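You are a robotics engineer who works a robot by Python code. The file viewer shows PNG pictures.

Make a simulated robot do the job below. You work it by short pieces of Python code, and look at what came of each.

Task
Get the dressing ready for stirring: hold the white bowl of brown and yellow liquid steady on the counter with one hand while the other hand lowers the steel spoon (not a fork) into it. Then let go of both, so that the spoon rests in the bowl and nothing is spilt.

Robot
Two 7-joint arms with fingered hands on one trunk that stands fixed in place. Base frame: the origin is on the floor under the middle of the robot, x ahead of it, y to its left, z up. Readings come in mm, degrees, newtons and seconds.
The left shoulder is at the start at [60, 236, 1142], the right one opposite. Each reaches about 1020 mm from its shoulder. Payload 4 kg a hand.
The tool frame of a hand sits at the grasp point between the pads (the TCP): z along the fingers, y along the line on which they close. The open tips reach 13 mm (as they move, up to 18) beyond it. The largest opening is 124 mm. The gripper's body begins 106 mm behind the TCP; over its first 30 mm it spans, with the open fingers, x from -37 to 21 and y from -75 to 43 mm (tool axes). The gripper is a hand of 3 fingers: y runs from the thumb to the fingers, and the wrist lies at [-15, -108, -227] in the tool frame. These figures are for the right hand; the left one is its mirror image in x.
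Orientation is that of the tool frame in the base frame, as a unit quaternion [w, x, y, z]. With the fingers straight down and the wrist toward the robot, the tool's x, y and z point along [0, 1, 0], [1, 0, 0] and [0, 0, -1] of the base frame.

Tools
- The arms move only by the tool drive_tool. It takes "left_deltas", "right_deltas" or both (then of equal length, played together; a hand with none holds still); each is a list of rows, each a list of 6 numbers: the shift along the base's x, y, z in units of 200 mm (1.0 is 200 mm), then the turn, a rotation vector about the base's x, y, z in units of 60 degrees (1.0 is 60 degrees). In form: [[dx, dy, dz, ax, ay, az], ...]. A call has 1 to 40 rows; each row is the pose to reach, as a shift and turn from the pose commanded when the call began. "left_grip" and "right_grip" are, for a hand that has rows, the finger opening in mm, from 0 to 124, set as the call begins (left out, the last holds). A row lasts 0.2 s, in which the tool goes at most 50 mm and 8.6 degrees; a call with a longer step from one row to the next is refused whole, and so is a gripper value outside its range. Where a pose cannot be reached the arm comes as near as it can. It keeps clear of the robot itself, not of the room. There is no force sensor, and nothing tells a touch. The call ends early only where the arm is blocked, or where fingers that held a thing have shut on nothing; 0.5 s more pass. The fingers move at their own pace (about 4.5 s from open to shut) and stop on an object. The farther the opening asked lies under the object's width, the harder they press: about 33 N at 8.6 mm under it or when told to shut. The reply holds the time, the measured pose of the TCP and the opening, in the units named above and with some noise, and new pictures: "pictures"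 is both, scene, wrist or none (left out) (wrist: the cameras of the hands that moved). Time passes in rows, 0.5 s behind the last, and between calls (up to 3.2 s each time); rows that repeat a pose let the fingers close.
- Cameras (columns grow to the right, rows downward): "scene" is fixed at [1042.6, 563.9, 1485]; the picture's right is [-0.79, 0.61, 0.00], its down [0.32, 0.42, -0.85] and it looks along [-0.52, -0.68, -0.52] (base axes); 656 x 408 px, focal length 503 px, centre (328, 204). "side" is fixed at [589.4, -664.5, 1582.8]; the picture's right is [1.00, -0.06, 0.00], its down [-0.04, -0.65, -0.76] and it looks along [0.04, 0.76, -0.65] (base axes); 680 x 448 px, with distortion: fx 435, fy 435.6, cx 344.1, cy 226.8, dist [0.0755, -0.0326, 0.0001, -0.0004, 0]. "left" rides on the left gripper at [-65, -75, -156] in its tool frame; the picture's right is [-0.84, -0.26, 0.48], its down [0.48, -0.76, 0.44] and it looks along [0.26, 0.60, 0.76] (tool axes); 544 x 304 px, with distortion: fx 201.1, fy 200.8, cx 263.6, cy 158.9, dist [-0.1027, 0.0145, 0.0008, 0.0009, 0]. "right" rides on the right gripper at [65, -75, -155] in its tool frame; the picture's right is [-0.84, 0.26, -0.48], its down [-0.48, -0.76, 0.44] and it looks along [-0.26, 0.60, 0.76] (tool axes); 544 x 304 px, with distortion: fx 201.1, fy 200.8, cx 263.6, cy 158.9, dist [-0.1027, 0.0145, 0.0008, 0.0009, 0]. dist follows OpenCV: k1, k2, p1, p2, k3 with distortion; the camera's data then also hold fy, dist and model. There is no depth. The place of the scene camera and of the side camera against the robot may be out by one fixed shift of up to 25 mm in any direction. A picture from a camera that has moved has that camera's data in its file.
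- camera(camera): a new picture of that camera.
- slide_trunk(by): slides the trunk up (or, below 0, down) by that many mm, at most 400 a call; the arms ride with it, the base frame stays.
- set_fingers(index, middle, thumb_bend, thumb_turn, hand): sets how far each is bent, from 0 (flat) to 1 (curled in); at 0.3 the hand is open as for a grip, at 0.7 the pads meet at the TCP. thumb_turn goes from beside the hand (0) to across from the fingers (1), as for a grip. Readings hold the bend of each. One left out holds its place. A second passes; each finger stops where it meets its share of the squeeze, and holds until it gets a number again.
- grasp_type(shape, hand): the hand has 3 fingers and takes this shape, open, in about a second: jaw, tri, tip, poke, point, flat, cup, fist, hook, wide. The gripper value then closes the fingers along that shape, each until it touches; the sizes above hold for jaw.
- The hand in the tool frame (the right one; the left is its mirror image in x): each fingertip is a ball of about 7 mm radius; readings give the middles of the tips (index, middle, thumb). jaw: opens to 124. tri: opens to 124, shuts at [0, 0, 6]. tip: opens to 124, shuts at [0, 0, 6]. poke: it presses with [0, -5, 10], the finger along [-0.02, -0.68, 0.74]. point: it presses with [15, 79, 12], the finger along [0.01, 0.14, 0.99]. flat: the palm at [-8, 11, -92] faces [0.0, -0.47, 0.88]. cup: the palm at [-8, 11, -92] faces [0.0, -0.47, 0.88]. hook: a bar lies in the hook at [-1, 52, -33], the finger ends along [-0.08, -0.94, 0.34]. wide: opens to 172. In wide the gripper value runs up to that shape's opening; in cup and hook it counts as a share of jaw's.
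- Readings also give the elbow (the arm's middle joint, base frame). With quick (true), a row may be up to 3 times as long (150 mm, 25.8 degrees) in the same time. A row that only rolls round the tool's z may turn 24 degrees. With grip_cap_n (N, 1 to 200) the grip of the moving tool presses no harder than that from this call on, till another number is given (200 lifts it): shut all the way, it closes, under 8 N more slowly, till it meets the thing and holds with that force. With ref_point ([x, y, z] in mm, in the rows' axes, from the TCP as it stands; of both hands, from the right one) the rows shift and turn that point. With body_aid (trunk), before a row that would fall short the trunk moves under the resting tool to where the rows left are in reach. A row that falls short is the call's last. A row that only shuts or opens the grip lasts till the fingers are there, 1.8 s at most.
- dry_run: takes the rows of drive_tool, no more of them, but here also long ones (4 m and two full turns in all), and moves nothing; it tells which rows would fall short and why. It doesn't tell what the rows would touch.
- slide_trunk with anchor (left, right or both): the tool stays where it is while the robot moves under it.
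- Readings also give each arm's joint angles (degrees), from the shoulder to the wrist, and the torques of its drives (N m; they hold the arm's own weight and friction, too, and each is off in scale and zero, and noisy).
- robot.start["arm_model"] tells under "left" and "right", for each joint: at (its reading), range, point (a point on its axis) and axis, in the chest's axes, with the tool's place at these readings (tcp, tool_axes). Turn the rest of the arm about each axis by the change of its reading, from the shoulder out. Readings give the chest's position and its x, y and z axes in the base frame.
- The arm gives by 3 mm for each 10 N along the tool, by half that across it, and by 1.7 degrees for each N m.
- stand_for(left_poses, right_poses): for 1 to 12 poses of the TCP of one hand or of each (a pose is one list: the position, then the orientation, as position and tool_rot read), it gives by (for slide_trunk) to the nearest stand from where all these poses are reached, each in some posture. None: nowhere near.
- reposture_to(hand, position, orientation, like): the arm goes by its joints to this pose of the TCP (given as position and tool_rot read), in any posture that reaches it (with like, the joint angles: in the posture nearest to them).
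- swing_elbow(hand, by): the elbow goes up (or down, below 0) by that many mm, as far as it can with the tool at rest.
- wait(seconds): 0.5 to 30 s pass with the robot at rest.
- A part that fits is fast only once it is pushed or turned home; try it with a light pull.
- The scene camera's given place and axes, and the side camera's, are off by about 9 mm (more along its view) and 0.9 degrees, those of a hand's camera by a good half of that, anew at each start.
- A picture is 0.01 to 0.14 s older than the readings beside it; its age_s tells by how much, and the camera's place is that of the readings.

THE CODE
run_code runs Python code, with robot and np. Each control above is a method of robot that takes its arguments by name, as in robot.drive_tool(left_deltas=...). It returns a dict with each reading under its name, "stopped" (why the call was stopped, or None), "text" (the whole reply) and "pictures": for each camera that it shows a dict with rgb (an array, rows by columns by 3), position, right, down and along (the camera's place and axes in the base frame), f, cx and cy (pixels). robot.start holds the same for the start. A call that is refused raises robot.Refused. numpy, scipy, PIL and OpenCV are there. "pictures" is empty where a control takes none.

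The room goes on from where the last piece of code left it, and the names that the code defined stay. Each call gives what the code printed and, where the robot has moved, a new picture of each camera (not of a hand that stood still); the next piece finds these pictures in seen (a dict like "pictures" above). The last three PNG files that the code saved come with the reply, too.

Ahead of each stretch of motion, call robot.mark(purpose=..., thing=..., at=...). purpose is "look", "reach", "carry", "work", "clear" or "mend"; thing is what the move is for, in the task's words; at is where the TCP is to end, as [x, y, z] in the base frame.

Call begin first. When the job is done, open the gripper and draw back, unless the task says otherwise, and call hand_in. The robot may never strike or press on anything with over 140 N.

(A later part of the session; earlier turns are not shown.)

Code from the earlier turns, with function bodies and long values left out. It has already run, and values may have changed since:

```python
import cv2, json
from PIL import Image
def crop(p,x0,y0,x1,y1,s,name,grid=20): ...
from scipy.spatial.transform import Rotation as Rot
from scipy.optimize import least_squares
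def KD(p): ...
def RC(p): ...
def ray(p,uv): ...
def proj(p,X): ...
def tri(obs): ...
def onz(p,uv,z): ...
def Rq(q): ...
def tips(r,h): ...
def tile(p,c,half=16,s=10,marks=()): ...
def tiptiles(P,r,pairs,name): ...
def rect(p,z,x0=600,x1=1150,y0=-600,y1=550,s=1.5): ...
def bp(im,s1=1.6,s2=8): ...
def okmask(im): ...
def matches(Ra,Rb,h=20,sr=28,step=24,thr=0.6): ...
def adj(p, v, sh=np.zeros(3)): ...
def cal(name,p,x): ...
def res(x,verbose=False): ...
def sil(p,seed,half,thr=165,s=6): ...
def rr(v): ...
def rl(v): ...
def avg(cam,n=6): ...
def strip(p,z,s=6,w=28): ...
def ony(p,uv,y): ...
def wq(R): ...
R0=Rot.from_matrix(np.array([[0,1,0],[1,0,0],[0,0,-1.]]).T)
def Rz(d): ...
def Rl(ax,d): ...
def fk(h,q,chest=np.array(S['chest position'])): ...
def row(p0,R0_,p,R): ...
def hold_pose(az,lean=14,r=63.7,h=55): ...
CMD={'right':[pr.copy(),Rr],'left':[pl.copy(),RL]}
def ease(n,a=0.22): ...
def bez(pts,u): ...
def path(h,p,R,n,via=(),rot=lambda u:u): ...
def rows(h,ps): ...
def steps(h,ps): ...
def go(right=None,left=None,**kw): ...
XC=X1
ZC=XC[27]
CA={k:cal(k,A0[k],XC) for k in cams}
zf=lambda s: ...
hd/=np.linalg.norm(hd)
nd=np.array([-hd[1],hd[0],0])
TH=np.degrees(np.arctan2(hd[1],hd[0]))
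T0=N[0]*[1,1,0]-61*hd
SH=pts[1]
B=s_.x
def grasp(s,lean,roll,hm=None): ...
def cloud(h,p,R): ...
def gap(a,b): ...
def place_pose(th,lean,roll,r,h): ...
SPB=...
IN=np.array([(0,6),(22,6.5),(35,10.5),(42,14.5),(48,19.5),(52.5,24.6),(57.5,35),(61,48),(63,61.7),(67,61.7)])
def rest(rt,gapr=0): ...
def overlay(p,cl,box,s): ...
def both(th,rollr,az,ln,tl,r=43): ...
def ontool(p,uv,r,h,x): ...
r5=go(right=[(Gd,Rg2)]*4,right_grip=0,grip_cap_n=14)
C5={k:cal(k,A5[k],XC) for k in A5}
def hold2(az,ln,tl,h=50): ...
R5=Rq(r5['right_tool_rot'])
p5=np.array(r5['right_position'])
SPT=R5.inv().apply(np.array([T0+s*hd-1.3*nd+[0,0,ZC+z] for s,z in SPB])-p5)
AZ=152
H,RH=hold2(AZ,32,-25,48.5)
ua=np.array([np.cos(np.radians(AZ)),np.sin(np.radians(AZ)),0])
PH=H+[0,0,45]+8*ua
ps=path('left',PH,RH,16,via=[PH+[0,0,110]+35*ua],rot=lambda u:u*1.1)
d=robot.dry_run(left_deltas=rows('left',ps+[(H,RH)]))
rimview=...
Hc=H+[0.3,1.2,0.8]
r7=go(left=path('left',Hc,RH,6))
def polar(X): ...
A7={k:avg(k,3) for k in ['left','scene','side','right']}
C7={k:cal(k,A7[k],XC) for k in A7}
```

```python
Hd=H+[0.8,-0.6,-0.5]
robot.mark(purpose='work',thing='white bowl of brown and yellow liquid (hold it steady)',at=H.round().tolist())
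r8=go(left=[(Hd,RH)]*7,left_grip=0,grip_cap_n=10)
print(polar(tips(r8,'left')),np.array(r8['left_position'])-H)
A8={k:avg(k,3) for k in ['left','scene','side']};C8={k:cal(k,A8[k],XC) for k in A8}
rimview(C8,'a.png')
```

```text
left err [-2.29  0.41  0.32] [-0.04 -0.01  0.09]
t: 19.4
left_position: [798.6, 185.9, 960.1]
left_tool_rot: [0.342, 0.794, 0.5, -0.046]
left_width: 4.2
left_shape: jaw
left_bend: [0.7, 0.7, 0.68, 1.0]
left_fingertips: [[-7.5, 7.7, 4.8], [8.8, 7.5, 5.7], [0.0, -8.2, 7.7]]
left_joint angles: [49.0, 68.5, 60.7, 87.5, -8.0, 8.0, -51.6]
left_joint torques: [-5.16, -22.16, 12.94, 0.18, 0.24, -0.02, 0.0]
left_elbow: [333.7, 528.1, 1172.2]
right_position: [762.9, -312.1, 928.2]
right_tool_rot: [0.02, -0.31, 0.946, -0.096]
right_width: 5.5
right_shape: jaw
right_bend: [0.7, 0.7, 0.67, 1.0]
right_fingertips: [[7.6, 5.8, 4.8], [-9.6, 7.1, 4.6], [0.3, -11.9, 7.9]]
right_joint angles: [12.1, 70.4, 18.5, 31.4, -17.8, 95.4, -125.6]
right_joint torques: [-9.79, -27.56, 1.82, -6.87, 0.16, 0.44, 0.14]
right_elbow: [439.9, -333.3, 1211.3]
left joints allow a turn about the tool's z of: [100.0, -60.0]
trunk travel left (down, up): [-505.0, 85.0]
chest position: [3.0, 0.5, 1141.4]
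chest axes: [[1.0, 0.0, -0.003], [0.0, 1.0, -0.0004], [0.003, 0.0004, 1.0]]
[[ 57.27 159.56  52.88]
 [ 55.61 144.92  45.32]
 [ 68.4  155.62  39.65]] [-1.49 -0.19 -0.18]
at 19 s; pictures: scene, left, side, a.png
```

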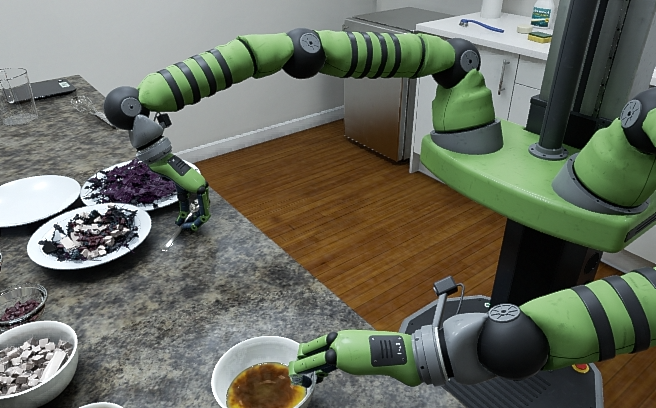

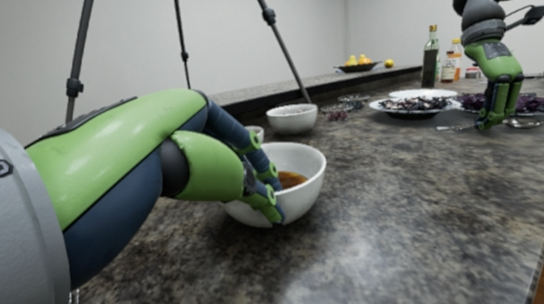

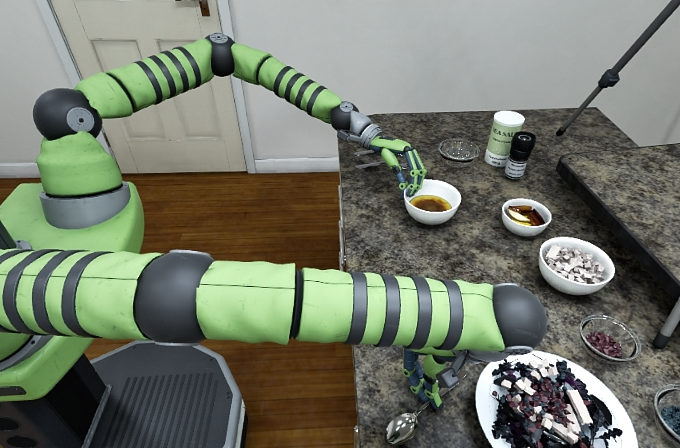

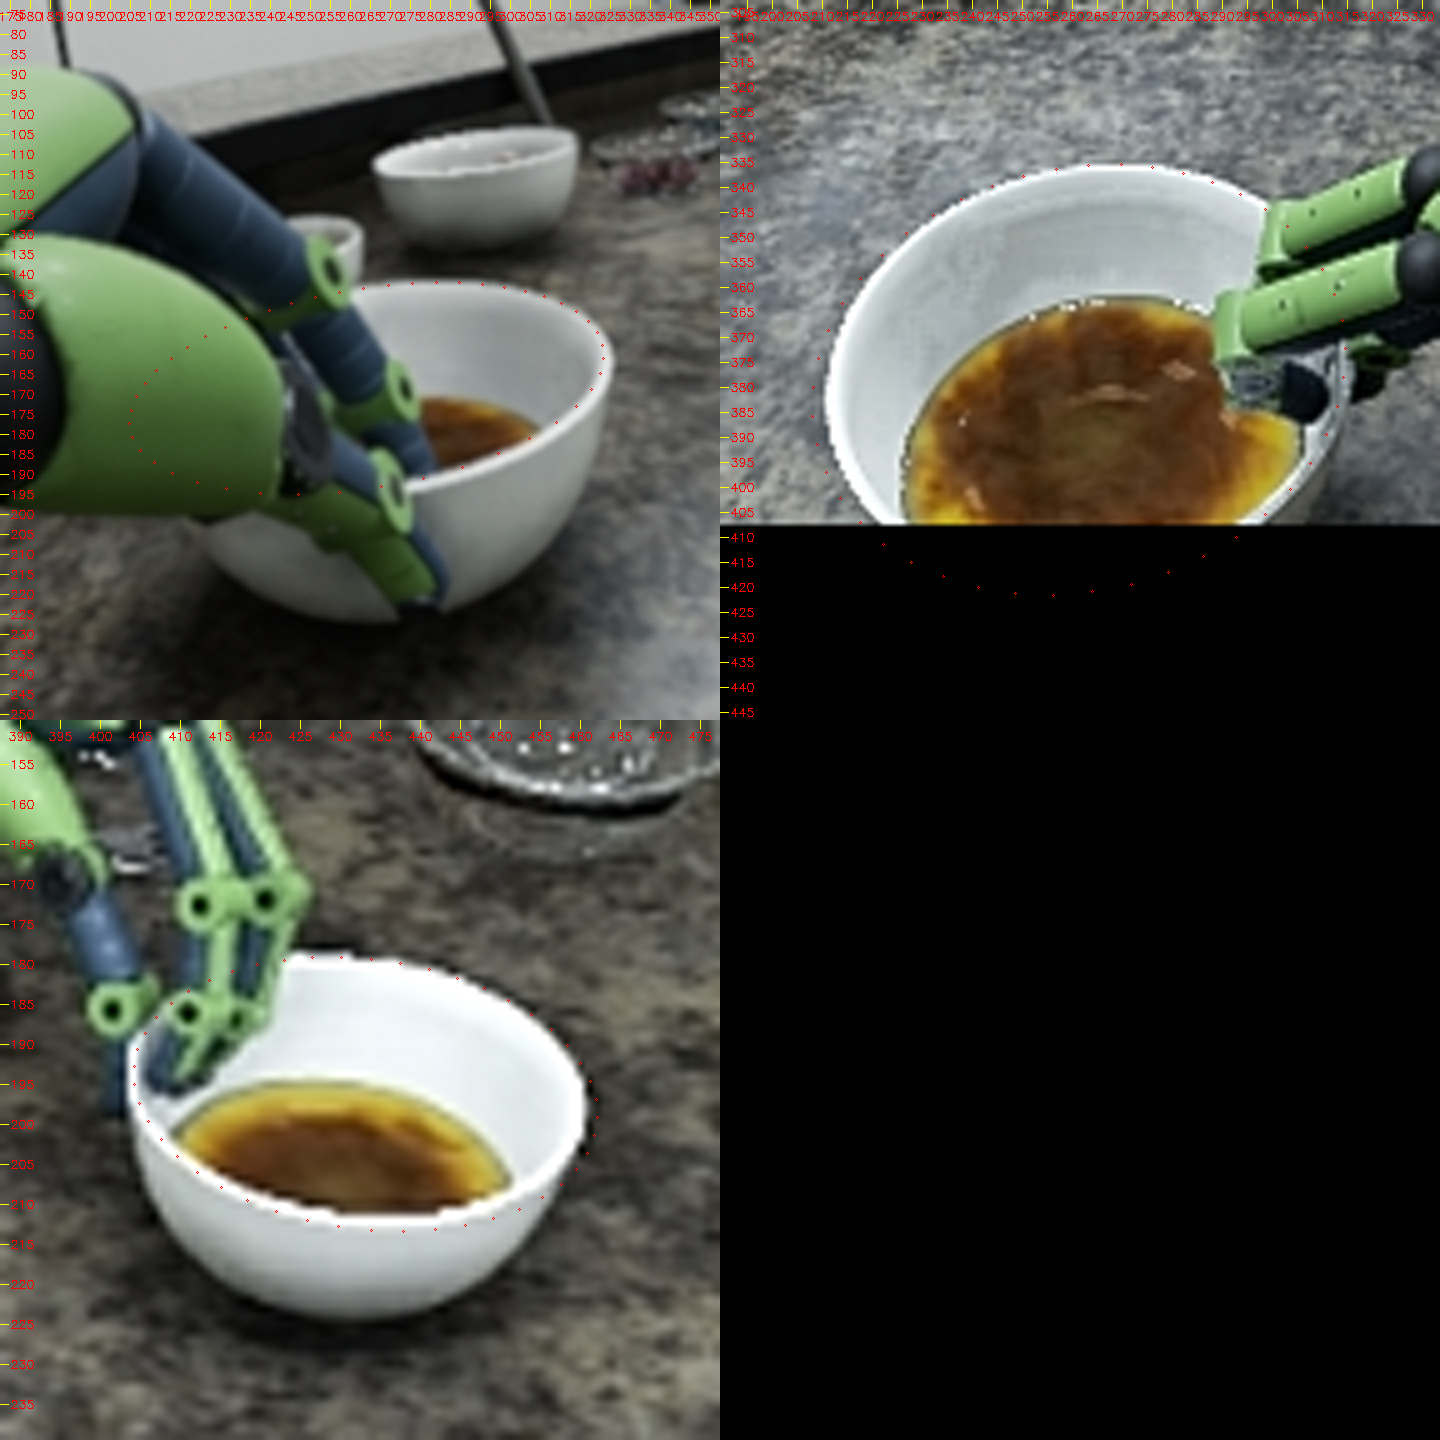

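```python
from scipy.ndimage import map_coordinates
def rimpts(p,azs,Bc):
    g=p['rgb'].min(2).astype(float);o=[]
    for a in np.radians(azs):
        u=np.array([np.cos(a),np.sin(a),0]);t=np.array([-u[1],u[0],0]);X=Bc[:3]+Bc[3]*u
        uv=proj(p,X);tt=proj(p,X+t)-uv;n=np.array([tt[1],-tt[0]])/np.linalg.norm(tt)
        if n@(proj(p,X+u)-uv)<0:n=-n
        s=np.arange(-4,4,.1);v=map_coordinates(g,[uv[1]+s*n[1],uv[0]+s*n[0]],order=3);d=np.gradient(v);o.append(uv+s[d.argmin()]*n)
    return np.array(o)
def fitrim(Cs,azs,Bc):
    ob={k:rimpts(Cs[k],a,Bc) for k,a in azs.items()}
    def f(v):
        n=np.array([v[3],v[4],1.]);n/=np.linalg.norm(n);r=[]
        for k,u in ob.items():
            d=ray(Cs[k],u);X=Cs[k]['position']+d*(((v[:3]-Cs[k]['position'])@n)/(d@n))[:,None];r.append(np.linalg.norm(X-v[:3],axis=1)-v[5])
        return np.concatenate(r)
    s=least_squares(f,[*Bc[:3],0,0,Bc[3]],loss='soft_l1',f_scale=.5);v=s.x.copy();v[3:5]=np.degrees(v[3:5]);return v,np.std(s.fun)
azs={'side':np.arange(-15,85,4),'scene':np.r_[np.arange(-135,15,4)],'left':np.arange(-60,10,4)}
f7=fitrim(C7,azs,B);f8=fitrim(C8,azs,B);print(f7,f8)
B0=B.copy();B[:2]+=f8[0][:2]-f7[0][:2];print(B)
THP=-55
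hv=np.array([np.cos(np.radians(THP)),np.sin(np.radians(THP)),0]);lv=np.array([-hv[1],hv[0],0])
# spoon frame on the counter in the tool frame; tilt about the horizontal, roll about the spoon's long axis
def place2(tilt,roll,rt,ht,lat=0):
    Rw=Rot.from_rotvec(-lv*np.radians(tilt))*Rz(THP-TH)*Rot.from_rotvec(hd*np.radians(roll))
    R=Rw*R5
    return np.array([B[0],B[1],ZC+ht])+rt*hv+lat*lv-R.apply(SPT[0]),R
def report(p,R):
    Q=polar(p+R.apply(SPT));c=Q[:10,2]-np.interp(Q[:10,0],*IN.T)
    cr=cloud('right',p,R);pc=polar(cr[:72,:3]);rimd=np.hypot(pc[:,0]-64.9,pc[:,2]-59.8)-2-cr[:72,3]
    print('scoop clear',c.round(1),'handle over rim',round(np.interp(64,Q[9:,0],Q[9:,2])-61.7,1),'fingers-rim',rimd.min().round(1),rimd.argmin()//8,'gap',gap(cr,cloud('left',np.array(r8['left_position']),RH)),'reach',round(np.linalg.norm(p+R.apply([-15,-108,-227])-SH)))
for a in [(31,15,-42,15.5),(31,17,-42,15.5),(32,16,-43,16.5),(33,16,-42,15.5),(30,16,-45,18)]:
    print(a);report(*place2(*a))
Pp,Rp=place2(32,16,-43,16.5)
Rh=Rp*Rl('x',-3)
PHv=Pp+[0,0,78]+42*hv-8*lv
p0=CMD['right'][0]
ps=path('right',PHv,Rh,22,via=[p0+[-22,8,125],[790,-110,1062]],rot=lambda u:(lambda x:x*x*(3-2*x)*.5+x*.5)(np.clip((u-.1)/.86,0,1)))
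print(steps('right',ps))
for p,R in ps:
    W=p+R.apply(SPT);print(p.round(),round(np.linalg.norm(p+R.apply([-15,-108,-227])-SH)),'low',round(W[:,2].min()-ZC),'r bowl',round(polar(W)[:,0].min()),'end',(W[-1]-[0,0,ZC]).round(),gap(cloud('right',p,R),cloud('left',H,RH)))
print(robot.dry_run(right_deltas=rows('right',ps+[(Pp,Rp)]))['text'])
```

```text
(array([854.65, 157.46, 971.89,  -1.03,   1.51,  67.42]), np.float64(3.1166026083357106)) (array([850.91, 158.59, 970.13,  -3.31,   1.81,  69.25]), np.float64(2.7243777747673854))
[852.47 156.43 972.28  66.9 ]
(31, 15, -42, 15.5)
scoop clear [ 1.   1.6  3.3  6.6  9.4 13.1 19.7 28.5 37.  40.3] handle over rim 9.3 fingers-rim 6.1 3 gap (32, 8, 5) reach 758
(31, 17, -42, 15.5)
scoop clear [ 1.   1.6  3.4  6.6  9.5 13.2 19.8 28.6 37.  40.3] handle over rim 9.4 fingers-rim 6.5 3 gap (31, 2, 5) reach 750
(32, 16, -43, 16.5)
scoop clear [ 1.2  2.1  4.2  7.6 10.8 14.7 21.4 30.4 38.9 42.2] handle over rim 13.2 fingers-rim 9.5 3 gap (30, 8, 5) reach 753
(33, 16, -42, 15.5)
scoop clear [ 1.   1.8  3.8  7.3 10.3 14.3 21.1 30.2 38.8 42.1] handle over rim 14.0 fingers-rim 9.9 3 gap (30, 8, 5) reach 753
(30, 16, -45, 18)
scoop clear [ 1.   2.2  4.7  7.8 11.4 15.1 21.5 30.3 38.7 41.9] handle over rim 10.9 fingers-rim 8.4 3 gap (32, 8, 5) reach 754
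(np.float64(36.400615720634256), np.float64(7.817000961256118))
[ 763. -313.  928.] 763 low 1 r bowl 420 end [ 836. -263.    2.] (388, 15, 14)
[ 761. -312.  935.] 762 low 8 r bowl 419 end [ 835. -262.    9.] (388, 15, 14)
[ 760. -310.  945.] 761 low 18 r bowl 417 end [ 834. -260.   19.] (388, 15, 14)
[ 759. -306.  959.] 760 low 32 r bowl 413 end [ 832. -256.   33.] (388, 15, 14)
[ 758. -297.  975.] 753 low 47 r bowl 408 end [ 834. -251.   51.] (388, 15, 14)
[ 758. -285.  990.] 743 low 60 r bowl 401 end [ 838. -244.   69.] (388, 15, 14)
[ 760. -270. 1003.] 732 low 70 r bowl 393 end [ 844. -236.   87.] (380, 5, 0)
[ 763. -252. 1015.] 719 low 78 r bowl 383 end [ 850. -227.  103.] (363, 5, 0)
[ 768. -232. 1025.] 704 low 84 r bowl 373 end [ 857. -216.  118.] (343, 5, 0)
[ 774. -209. 1034.] 690 low 88 r bowl 361 end [ 864. -204.  131.] (323, 5, 0)
[ 781. -184. 1041.] 676 low 91 r bowl 346 end [ 870. -190.  143.] (300, 5, 1)
[ 790. -157. 1046.] 664 low 93 r bowl 323 end [ 877. -174.  153.] (277, 5, 1)
[ 800. -128. 1051.] 656 low 94 r bowl 291 end [ 883. -156.  162.] (254, 5, 1)
[ 811.  -98. 1054.] 653 low 94 r bowl 251 end [ 889. -136.  169.] (230, 5, 2)
[ 823.  -67. 1057.] 656 low 94 r bowl 207 end [ 895. -114.  175.] (204, 2, 2)
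[ 837.  -34. 1059.] 665 low 93 r bowl 162 end [902. -89. 179.] (176, 2, 2)
[ 852.   -1. 1060.] 681 low 93 r bowl 117 end [910. -61. 182.] (150, 2, 2)
[ 866.   30. 1060.] 701 low 92 r bowl 76 end [920. -34. 183.] (131, 2, 2)
[ 879.   55. 1060.] 720 low 92 r bowl 44 end [929. -12. 184.] (119, 2, 5)
[ 888.   73. 1060.] 734 low 92 r bowl 23 end [937.   5. 184.] (110, 2, 5)
[ 893.   83. 1060.] 744 low 92 r bowl 11 end [942.  16. 184.] (106, 2, 5)
[ 895.   87. 1060.] 747 low 92 r bowl 7 end [944.  19. 184.] (105, 1, 5)
every row is in reach
right fingertips at the last pose, as now bent (base frame): [[879.0, 133.0, 975.0], [888.0, 122.0, 984.0], [870.0, 116.0, 975.0]]
at 19 s; pictures: scene, side
```

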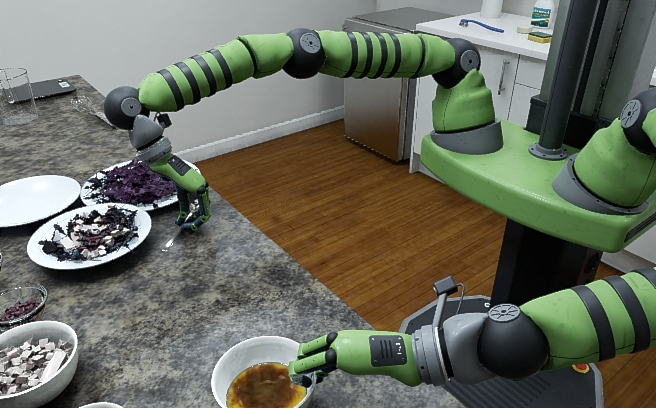

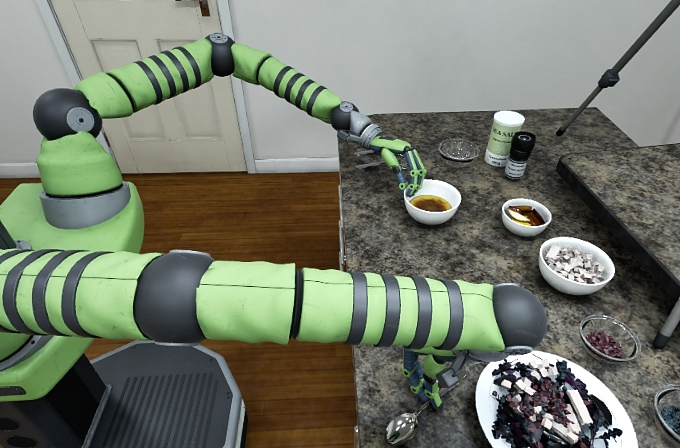

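```python
B[:2]=B0[:2]+[-2.4,0.7]
Pp,Rp=place2(29,16,-42,15);report(Pp,Rp)
Rh=Rp*Rl('x',-2)
PHv=Pp+[0,0,76]+35*hv-6*lv
ps=path('right',PHv,Rh,22,via=[p0+[-22,8,125],[800,-110,1055]],rot=lambda u:(lambda x:x*x*(3-2*x)*.5+x*.5)(np.clip((u-.1)/.86,0,1)))
print(steps('right',ps))
robot.mark(purpose='carry',thing='steel spoon',at=Pp.round().tolist())
r9=go(right=ps)
A9={k:avg(k,3) for k in ['left','scene','side','right']};C9={k:cal(k,A9[k],XC) for k in A9}
TOP=R5.inv().apply(np.array([T0+s*hd-1.3*nd+[0,0,zf(s)] for s in (0,15,30,45,61,80,120,140,160,188)])-p5)
def spw(r,Q): return np.array(r['right_position'])+Rq(r['right_tool_rot']).apply(Q)
rimview(C9,'a.png',extra=spw(r9,TOP))
_=crop(A9['right'],135,130,345,260,6,'b.png',10)
```

```text
scoop clear [ 0.5  0.9  2.4  5.4  8.  11.5 17.8 26.4 34.8 37.9] handle over rim 4.3 fingers-rim 2.6 3 gap (35, 8, 5) reach 756
(np.float64(36.542569035806665), np.float64(7.799645943605325))
right err [-139.13 -375.98  -63.71] [-12.97  32.03  77.34]
t: 21.2
left_position: [798.5, 186.0, 960.1]
left_tool_rot: [0.344, 0.795, 0.499, -0.046]
left_width: 2.2
left_shape: jaw
left_bend: [0.7, 0.69, 0.69, 1.0]
left_fingertips: [[-7.5, 7.7, 4.8], [8.8, 7.5, 5.7], [0.0, -8.6, 7.6]]
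left_joint angles: [49.0, 68.6, 60.7, 87.5, -8.0, 8.0, -51.7]
left_joint torques: [-5.89, -22.64, 12.02, 0.12, 0.37, 0.03, 0.04]
left_elbow: [334.0, 528.1, 1172.0]
right_position: [757.1, -285.7, 988.5]
right_tool_rot: [0.037, -0.252, 0.962, -0.097]
right_width: 0.2
right_shape: jaw
right_bend: [0.71, 0.71, 0.7, 1.0]
right_fingertips: [[7.9, 3.6, 4.3], [-8.6, 2.2, 3.5], [0.4, -6.2, 6.7]]
right_joint angles: [11.7, 60.6, 19.9, 43.7, -14.6, 88.6, -116.2]
right_joint torques: [-10.15, -28.41, 3.29, -7.26, 0.42, 0.27, 0.14]
right_elbow: [420.4, -351.1, 1275.9]
right joints allow a turn about the tool's z of: [280.0, -30.0]
trunk travel left (down, up): [-505.0, 85.0]
chest position: [2.9, 0.4, 1141.4]
chest axes: [[1.0, 0.0001, -0.0029], [-0.0001, 1.0, -0.0003], [0.0029, 0.0003, 1.0]]
stopped in row 6 (right hand): the held thing left the tool; the commanded pose is now the measured one
at 21 s; pictures: scene, right, side, a.png, b.png
```

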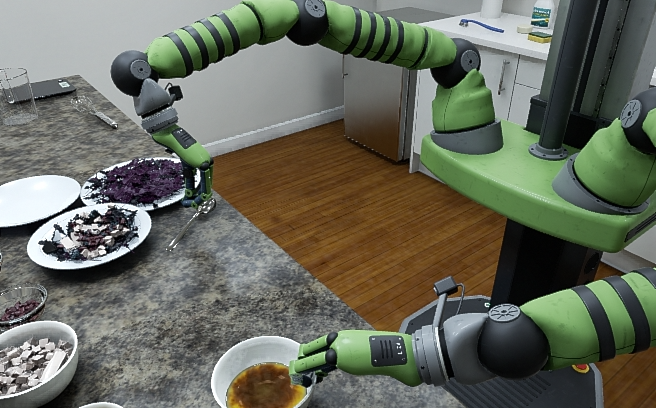

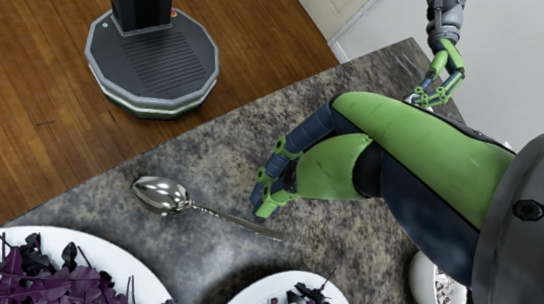

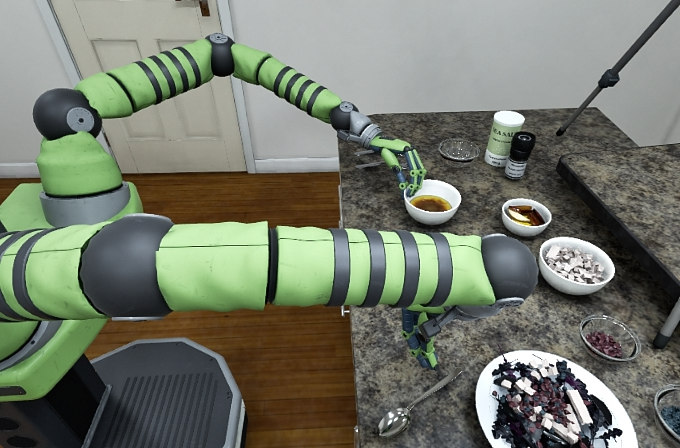

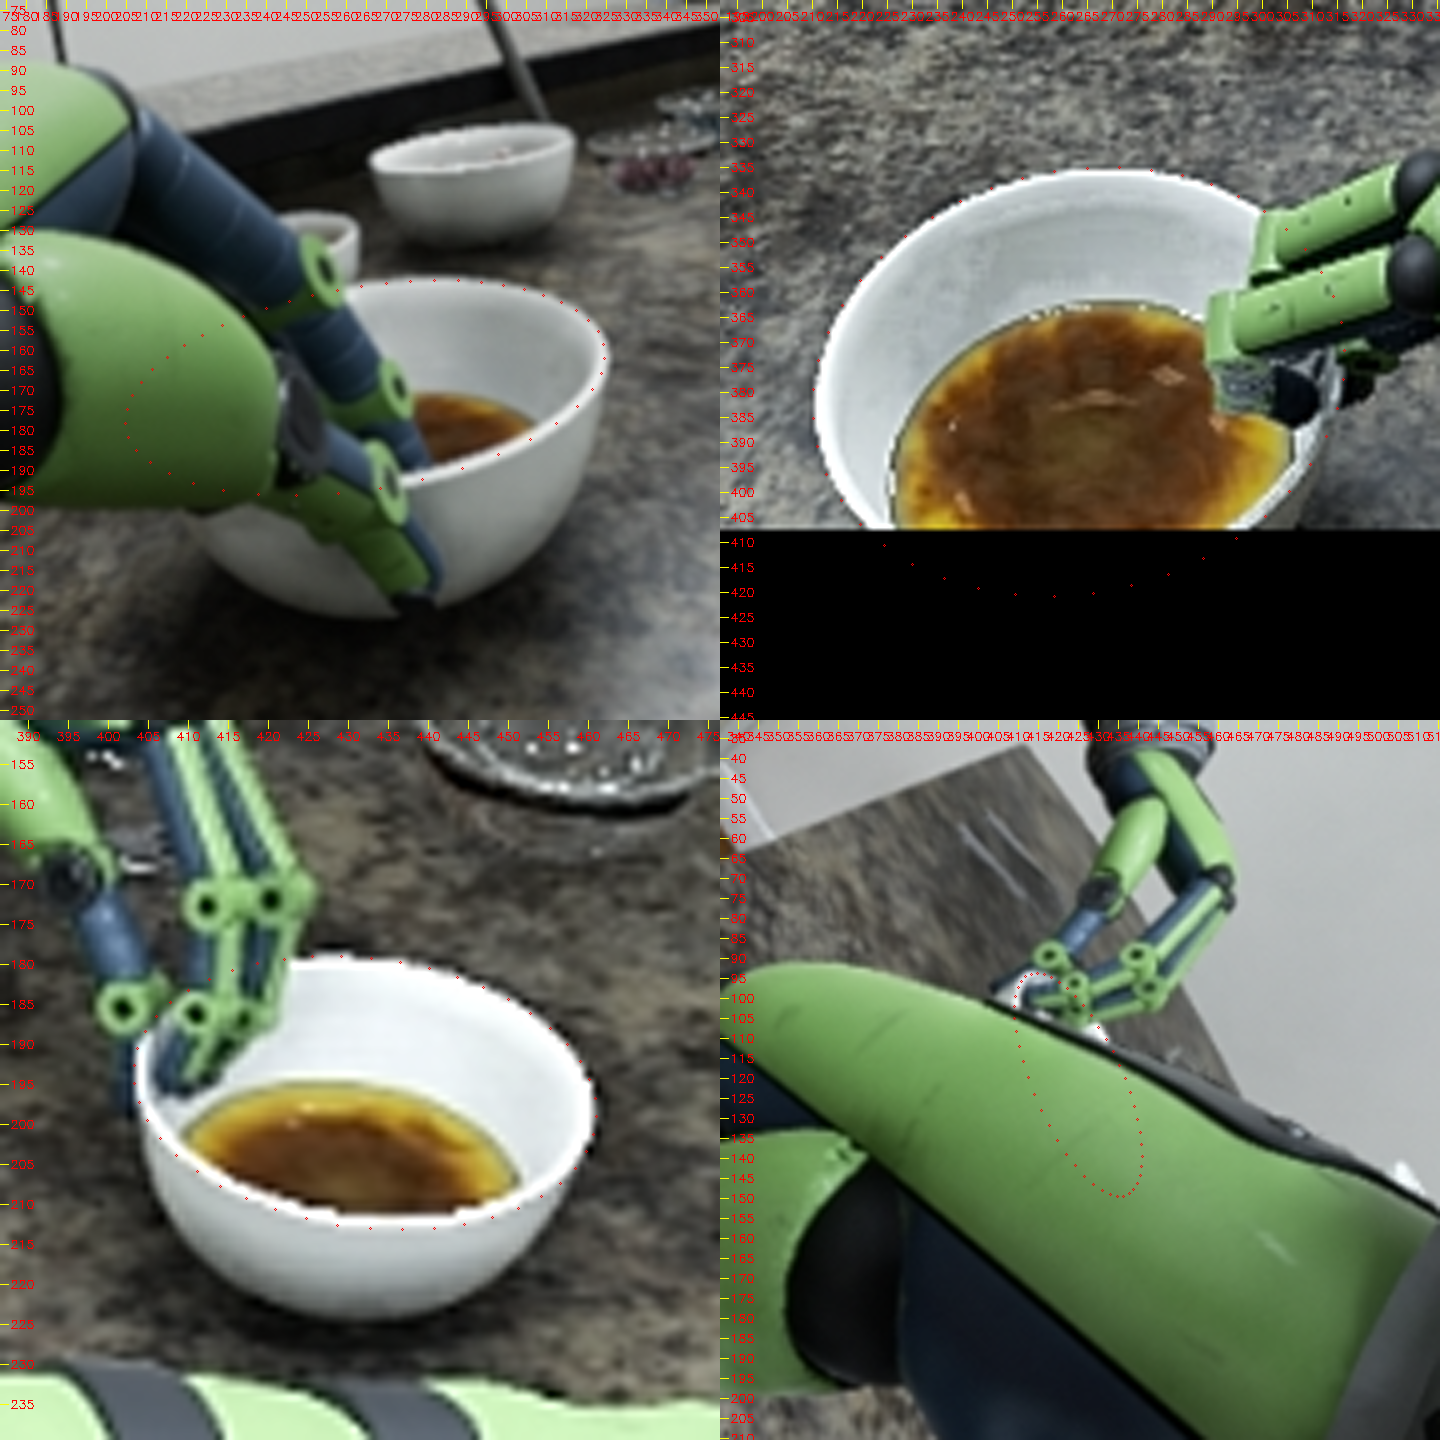

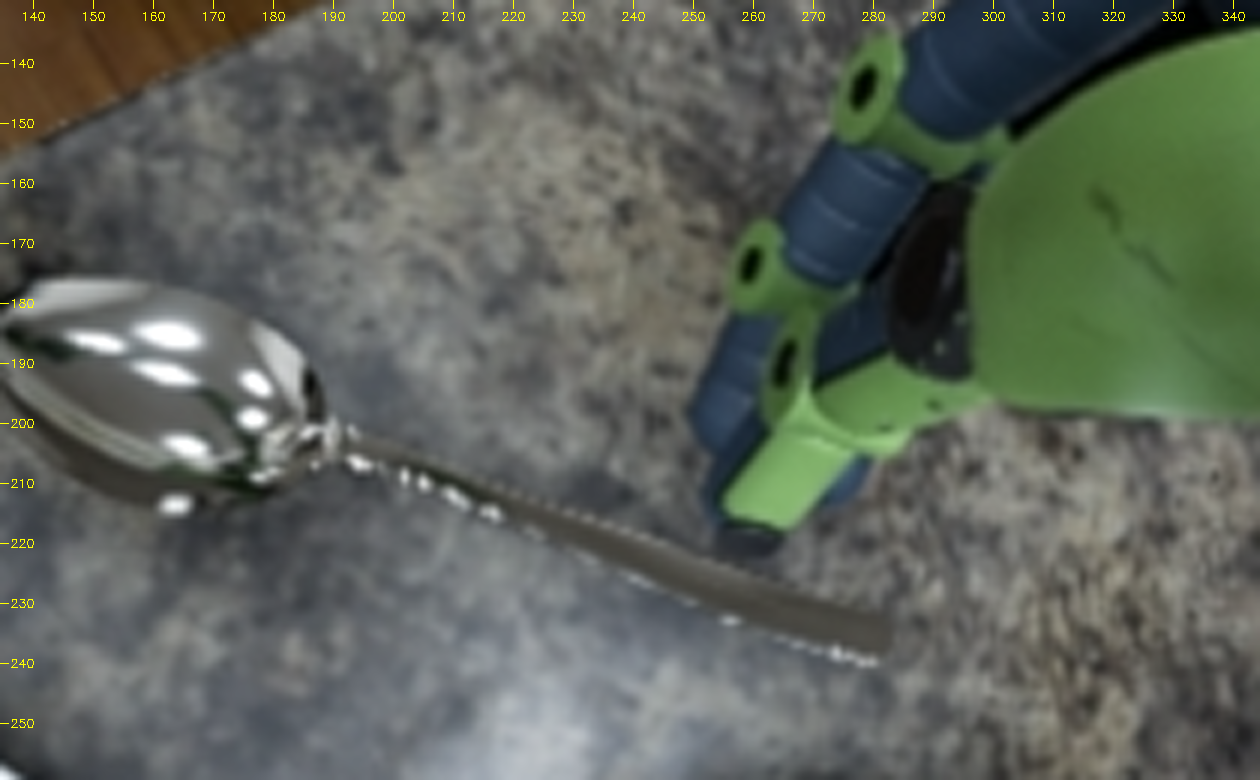

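```python
CMD['right']=[np.array(r9['right_position']),Rq(r9['right_tool_rot'])]
a=crop(A9['side'],365,358,480,446,8,'a.png',10)
b=crop(A9['scene'],150,185,235,260,9,'b.png',10)
c=crop(A9['right'],120,165,300,255,8,'c.png',10)
```

```text
at 21 s; pictures: a.png, b.png, c.png
```

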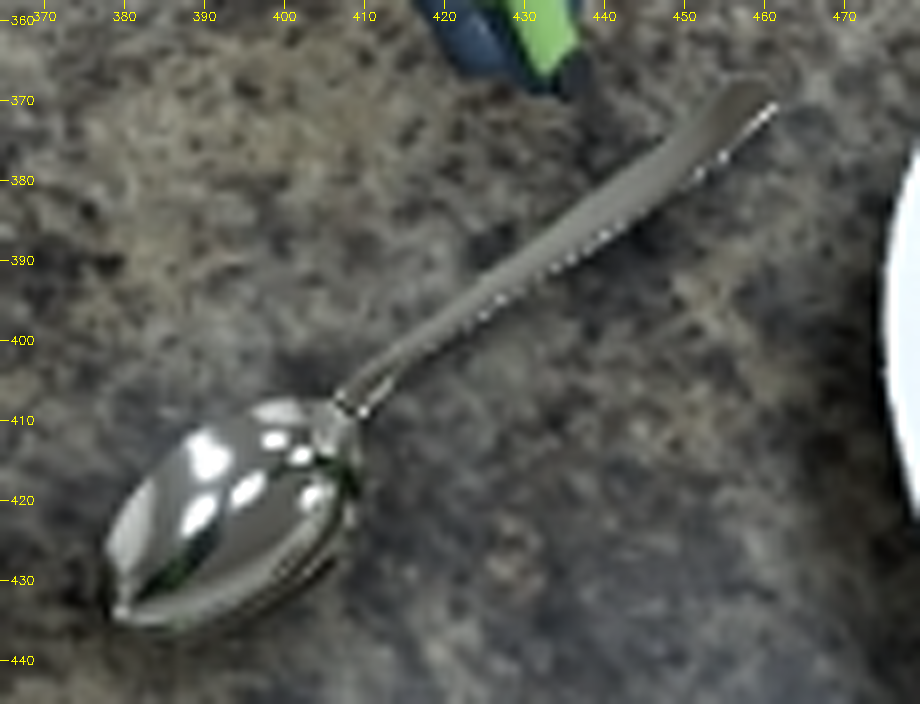

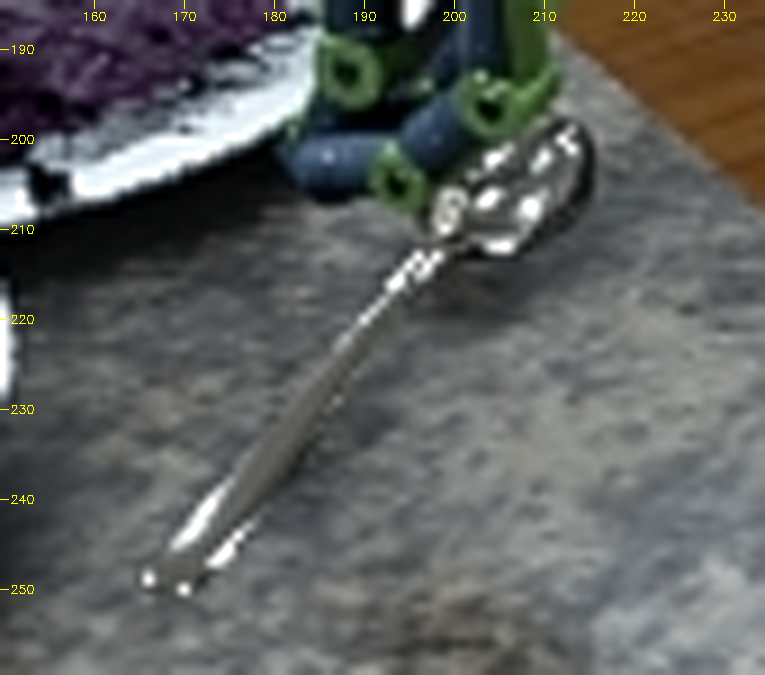

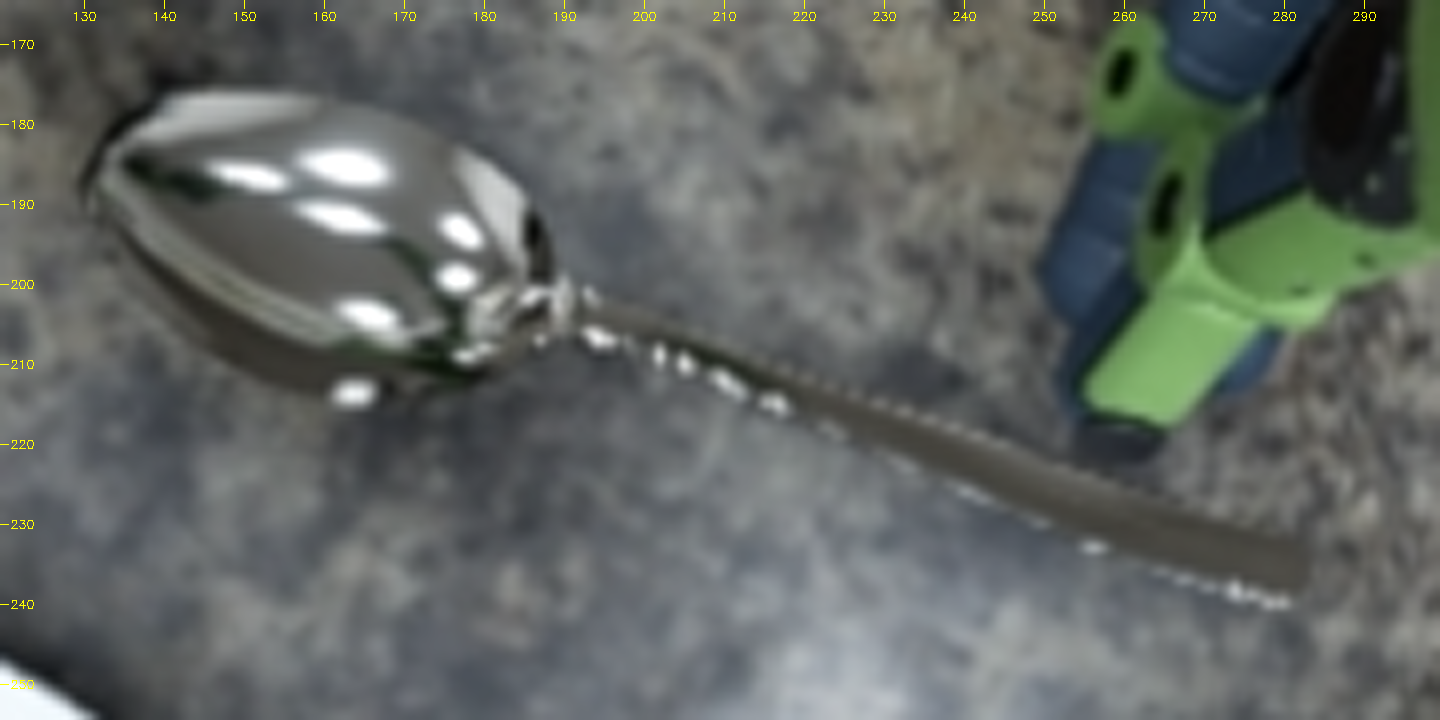

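```python
def locate(pc,kw=dict(x0=650,x1=900,y0=-420,y1=-100,s=1.0)):
    Rn=rect(pc,ZC,**kw);Xs=[];us=[]
    for k in ['side','scene']:
        M=matches(rect(CA[k],ZC,**kw),Rn,h=14,sr=7,step=10,thr=.75)
        Xs.append(onz(CA[k],np.array([m[0] for m in M]),ZC));us.append(np.array([m[1] for m in M]))
    Xs=np.vstack(Xs);us=np.vstack(us)
    s=least_squares(lambda v:np.r_[(proj(adj(pc,v),Xs)-us).ravel()/.4,v[:3]/2,v[3:]/.3],np.zeros(6),loss='soft_l1')
    q=adj(pc,s.x);print(len(Xs),'cam shift',q['position']-pc['position'],s.x[3:]);return q
cr9=locate(C9['right'])
E=tri([(C9['side'],(460.8,368.8)),(C9['scene'],(167.3,250)),(cr9,(283.3,237))]);print(E)
T=tri([(C9['side'],(378.7,434)),(C9['scene'],(213.7,198.6)),(cr9,(130,186.5))]);print(T)
N=tri([(C9['side'],(407.7,408.3)),(C9['scene'],(198.5,211.3)),(cr9,(190,203))]);print(N)
hd=(E[0]-N[0])*[1,1,0];print(np.linalg.norm(hd));hd/=np.linalg.norm(hd);nd=np.array([-hd[1],hd[0],0]);TH=np.degrees(np.arctan2(hd[1],hd[0]));print(TH)
T0=N[0]*[1,1,0]-61*hd
def strip2(p,z,s=10,w=13,s0=50,s1=195):
    a=np.arange(s0,s1,1/s);b=np.arange(w,-w,-1/s);Aa,Bb=np.meshgrid(a,b)
    W=T0+Aa[...,None]*hd+Bb[...,None]*nd;W[...,2]=z(Aa)
    uv=proj(p,W.reshape(-1,3)).reshape(*Aa.shape,2).astype(np.float32)
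    im=cv2.remap(p['rgb'],uv[...,0],uv[...,1],cv2.INTER_CUBIC);im=np.clip((im.astype(float)-30)*1.7,0,255).astype(np.uint8)
    for t in range(s0+10,s1,10):
        X=int((t-s0)*s);cv2.putText(im,str(t),(X-10,12),0,.4,(255,255,0),1)
        for bb in(-10,-5,0,5,10): cv2.circle(im,(X,int((w-bb)*s)),2,(255,0,0),-1)
    return im
Image.fromarray(np.vstack([strip2(p,zf) for p in [C9['side'],C9['scene'],cr9]])).save('a.png')
_=crop(A9['left'],420,105,544,145,11,'b.png',10)
print(proj(C9['left'],np.array([T0+s*hd+[0,0,zf(s)] for s in (0,61,100,140,188)])))
```

```text
287 cam shift [ 0.9  -0.99  0.13] [-0.06  0.08 -0.03]
(array([ 826.33, -257.45,  913.72]), [array([-0.51, -0.64]), array([-0.71,  0.08]), array([-0.71, -0.08])])
(array([ 674.36, -366.97,  922.49]), [array([0.2 , 1.62]), array([-1.02, -0.2 ]), array([ 1.94, -3.3 ])])
(array([ 723.51, -330.19,  926.29]), [array([0.24, 0.3 ]), array([ 0.51, -0.15]), array([0.47, 0.51])])
125.94608997086988
35.277718067772234
[[549.95 122.55]
 [508.64 122.52]
 [485.14 124.79]
 [462.55 126.97]
 [436.75 129.5 ]]
at 21 s; pictures: a.png, b.png
```

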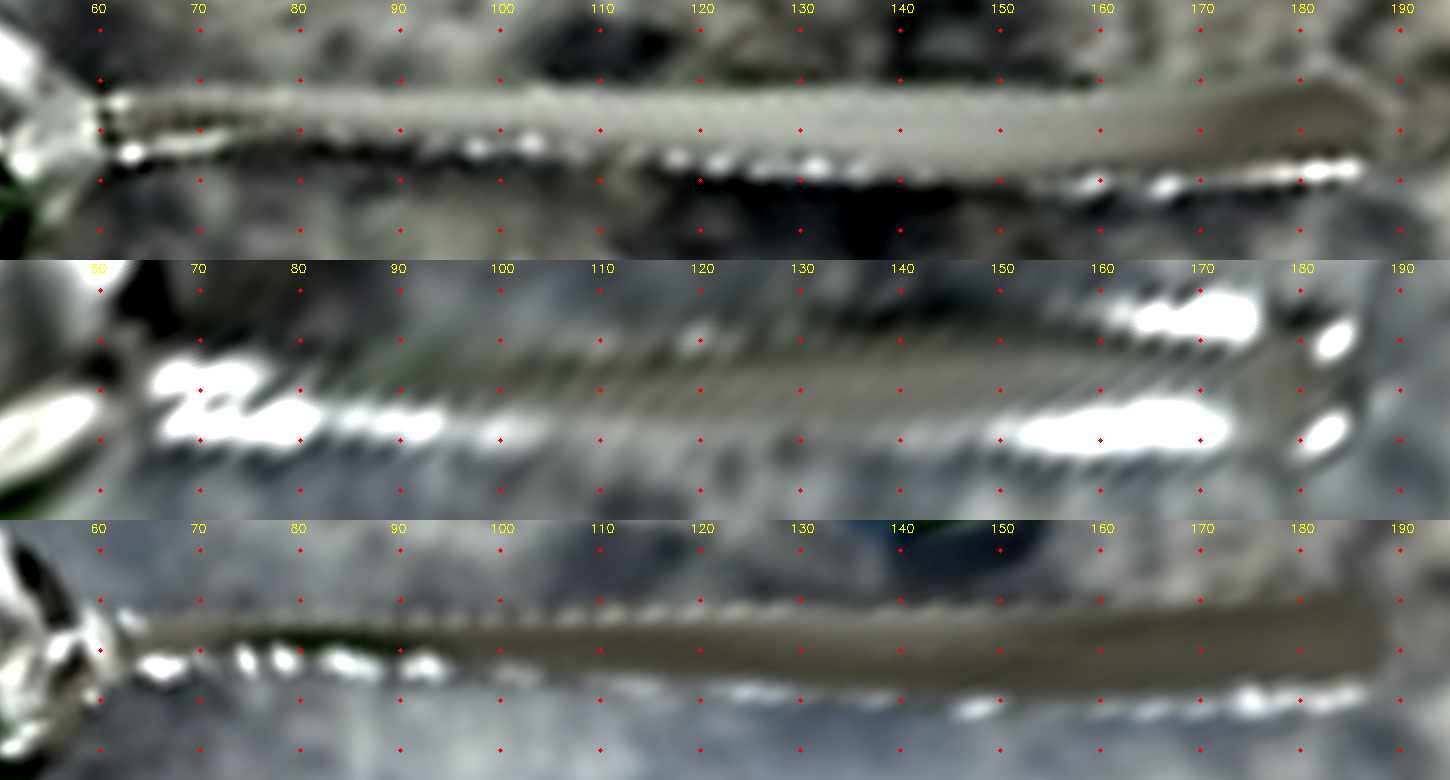

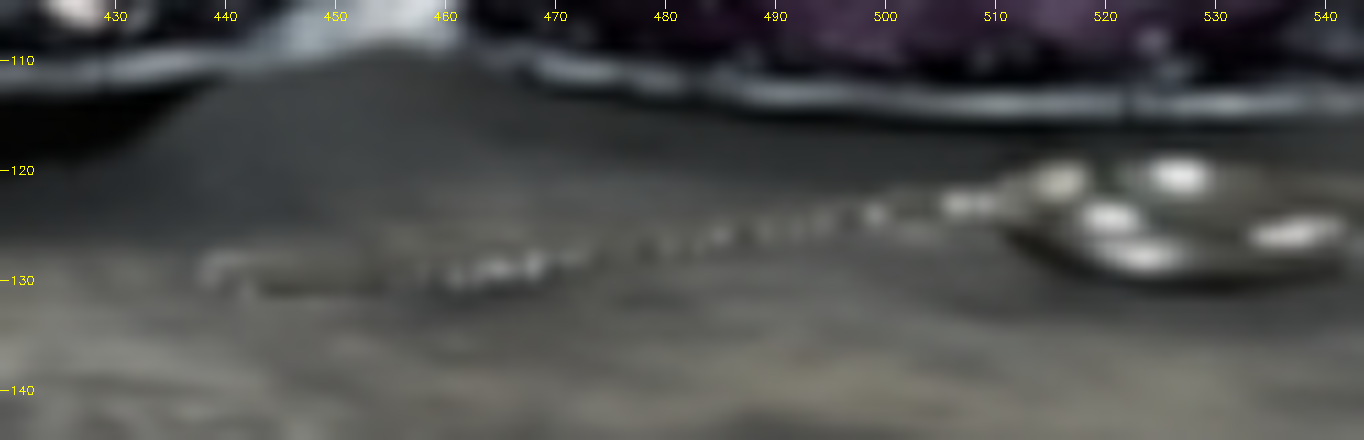

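```python
zf=lambda s: ZC+np.interp(s,[0,61,100,140,165,188],[14.5,16,10.3,4.6,2.3,3.2])
SPB=np.array([(0,14),(3,9.5),(8,5.5),(15,2.3),(22,.6),(30,0),(40,1.5),(50,6),(57,12),(61,13.5),(100,8),(140,2.4),(165,0),(188,1.2)],float)
Rg3=Rz(TH+90)*R0*Rl('y',5)*Rl('x',8)
G3=T0+82*hd+1.6*nd-Rg3.apply([0,0,4]);G3[2]=ZC+14.6
print(G3,np.linalg.norm(G3+Rg3.apply([-15,-108,-227])-SH))
# preview of the placing with this grip
R5=Rg3;p5=G3-[0,0,.8]
SPT=R5.inv().apply(np.array([T0+s*hd+[0,0,ZC+z] for s,z in SPB])-p5)
for a in [(29,11,-42,15),(31,11,-36,12.3),(32.5,11,-32,10.7)]: report(*place2(*a))
ps=path('right',G3+[1.5,0.4,0],Rg3,9,via=[G3+[0,0,40]],rot=lambda u:u*1.4)
print(steps('right',ps),[round(np.linalg.norm(p+R.apply([-15,-108,-227])-SH)) for p,R in ps])
d=robot.dry_run(right_deltas=rows('right',ps));print(d['text'])
if d['text'].startswith('every row'):
    robot.mark(purpose='mend',thing='steel spoon',at=G3.round().tolist())
    r10=go(right=ps,right_grip=23)
    t=tips(r10,'right');print('s',(t-T0)@hd,'lat',(t-T0)@nd,'h',t[:,2]-ZC,'vs G3',np.array(r10['right_position'])-G3)
    A4={k:avg(k,3) for k in ['right','scene','side','left']};C4={k:cal(k,A4[k],XC) for k in A4}
    Image.fromarray(np.vstack([strip(p,zf) for p in [C4['side'],C4['scene'],C4['right']]])).save('a.png')
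    _=crop(A4['left'],420,95,544,145,11,'b.png',10)
    _=locate(C4['right'])
```

```text
[ 739.69 -316.1   925.11] 760.9212173757365
scoop clear [ 0.5  0.8  2.3  5.3  7.8 11.3 17.6 26.2 34.7 37.9] handle over rim 2.7 fingers-rim 12.6 4 gap (23, 8, 5) reach 762
scoop clear [ 1.2  0.7  1.9  3.8  6.1  9.9 16.3 25.1 33.7 36.9] handle over rim 1.9 fingers-rim 10.0 3 gap (25, 8, 5) reach 762
scoop clear [ 1.1  0.5  1.5  2.8  5.3  9.2 15.6 24.6 33.3 36.6] handle over rim 1.7 fingers-rim 7.3 3 gap (26, 2, 5) reach 761
(np.float64(10.924445631403755), np.float64(1.8519324781926767)) [745, 747, 751, 754, 759, 764, 763, 762, 762]
every row is in reach
right fingertips at the last pose, as now bent (base frame): [[733.0, -319.0, 922.0], [748.0, -310.0, 920.0], [745.0, -322.0, 919.0]]
right err [ 1.51 -1.5  -0.01] [-0.11 -0.2  -0.09]
t: 23.5
left_position: [798.3, 186.0, 960.2]
left_tool_rot: [0.344, 0.795, 0.499, -0.046]
left_width: 2.2
left_shape: jaw
left_bend: [0.7, 0.69, 0.69, 1.0]
left_fingertips: [[-8.2, 7.2, 5.0], [8.8, 7.5, 5.7], [0.0, -8.6, 7.6]]
left_joint angles: [49.1, 68.6, 60.8, 87.5, -8.0, 8.0, -51.7]
left_joint torques: [-6.01, -21.75, 12.4, -0.49, 0.22, -0.08, 0.02]
left_elbow: [332.4, 526.2, 1171.4]
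right_position: [742.7, -317.2, 925.1]
right_tool_rot: [-0.019, -0.304, 0.949, -0.081]
right_width: 22.0
right_shape: jaw
right_bend: [0.63, 0.63, 0.63, 1.0]
right_fingertips: [[8.4, 18.1, 5.1], [-9.0, 17.9, 4.7], [0.9, -17.6, 7.8]]
right_joint angles: [12.7, 70.7, 18.0, 31.5, -16.7, 98.9, -123.8]
right_joint torques: [-10.68, -28.47, 2.03, -7.36, 0.24, 0.58, 0.09]
right_elbow: [439.1, -338.0, 1207.3]
right joints allow a turn about the tool's z of: [280.0, -10.0]
trunk travel left (down, up): [-505.0, 85.0]
chest position: [2.9, 0.5, 1141.4]
chest axes: [[1.0, 0.0, -0.0029], [0.0, 1.0, -0.0003], [0.0029, 0.0003, 1.0]]
s [75.18 92.55 82.79] lat [ 16.73  16.56 -19.  ] h [7.7  6.64 9.48] vs G3 [ 3.01 -1.1  -0.01]
154 cam shift [ 0.45 -2.86 -1.52] [-0.01  0.08 -0.07]
at 23 s; pictures: scene, right, side, a.png, b.png
```

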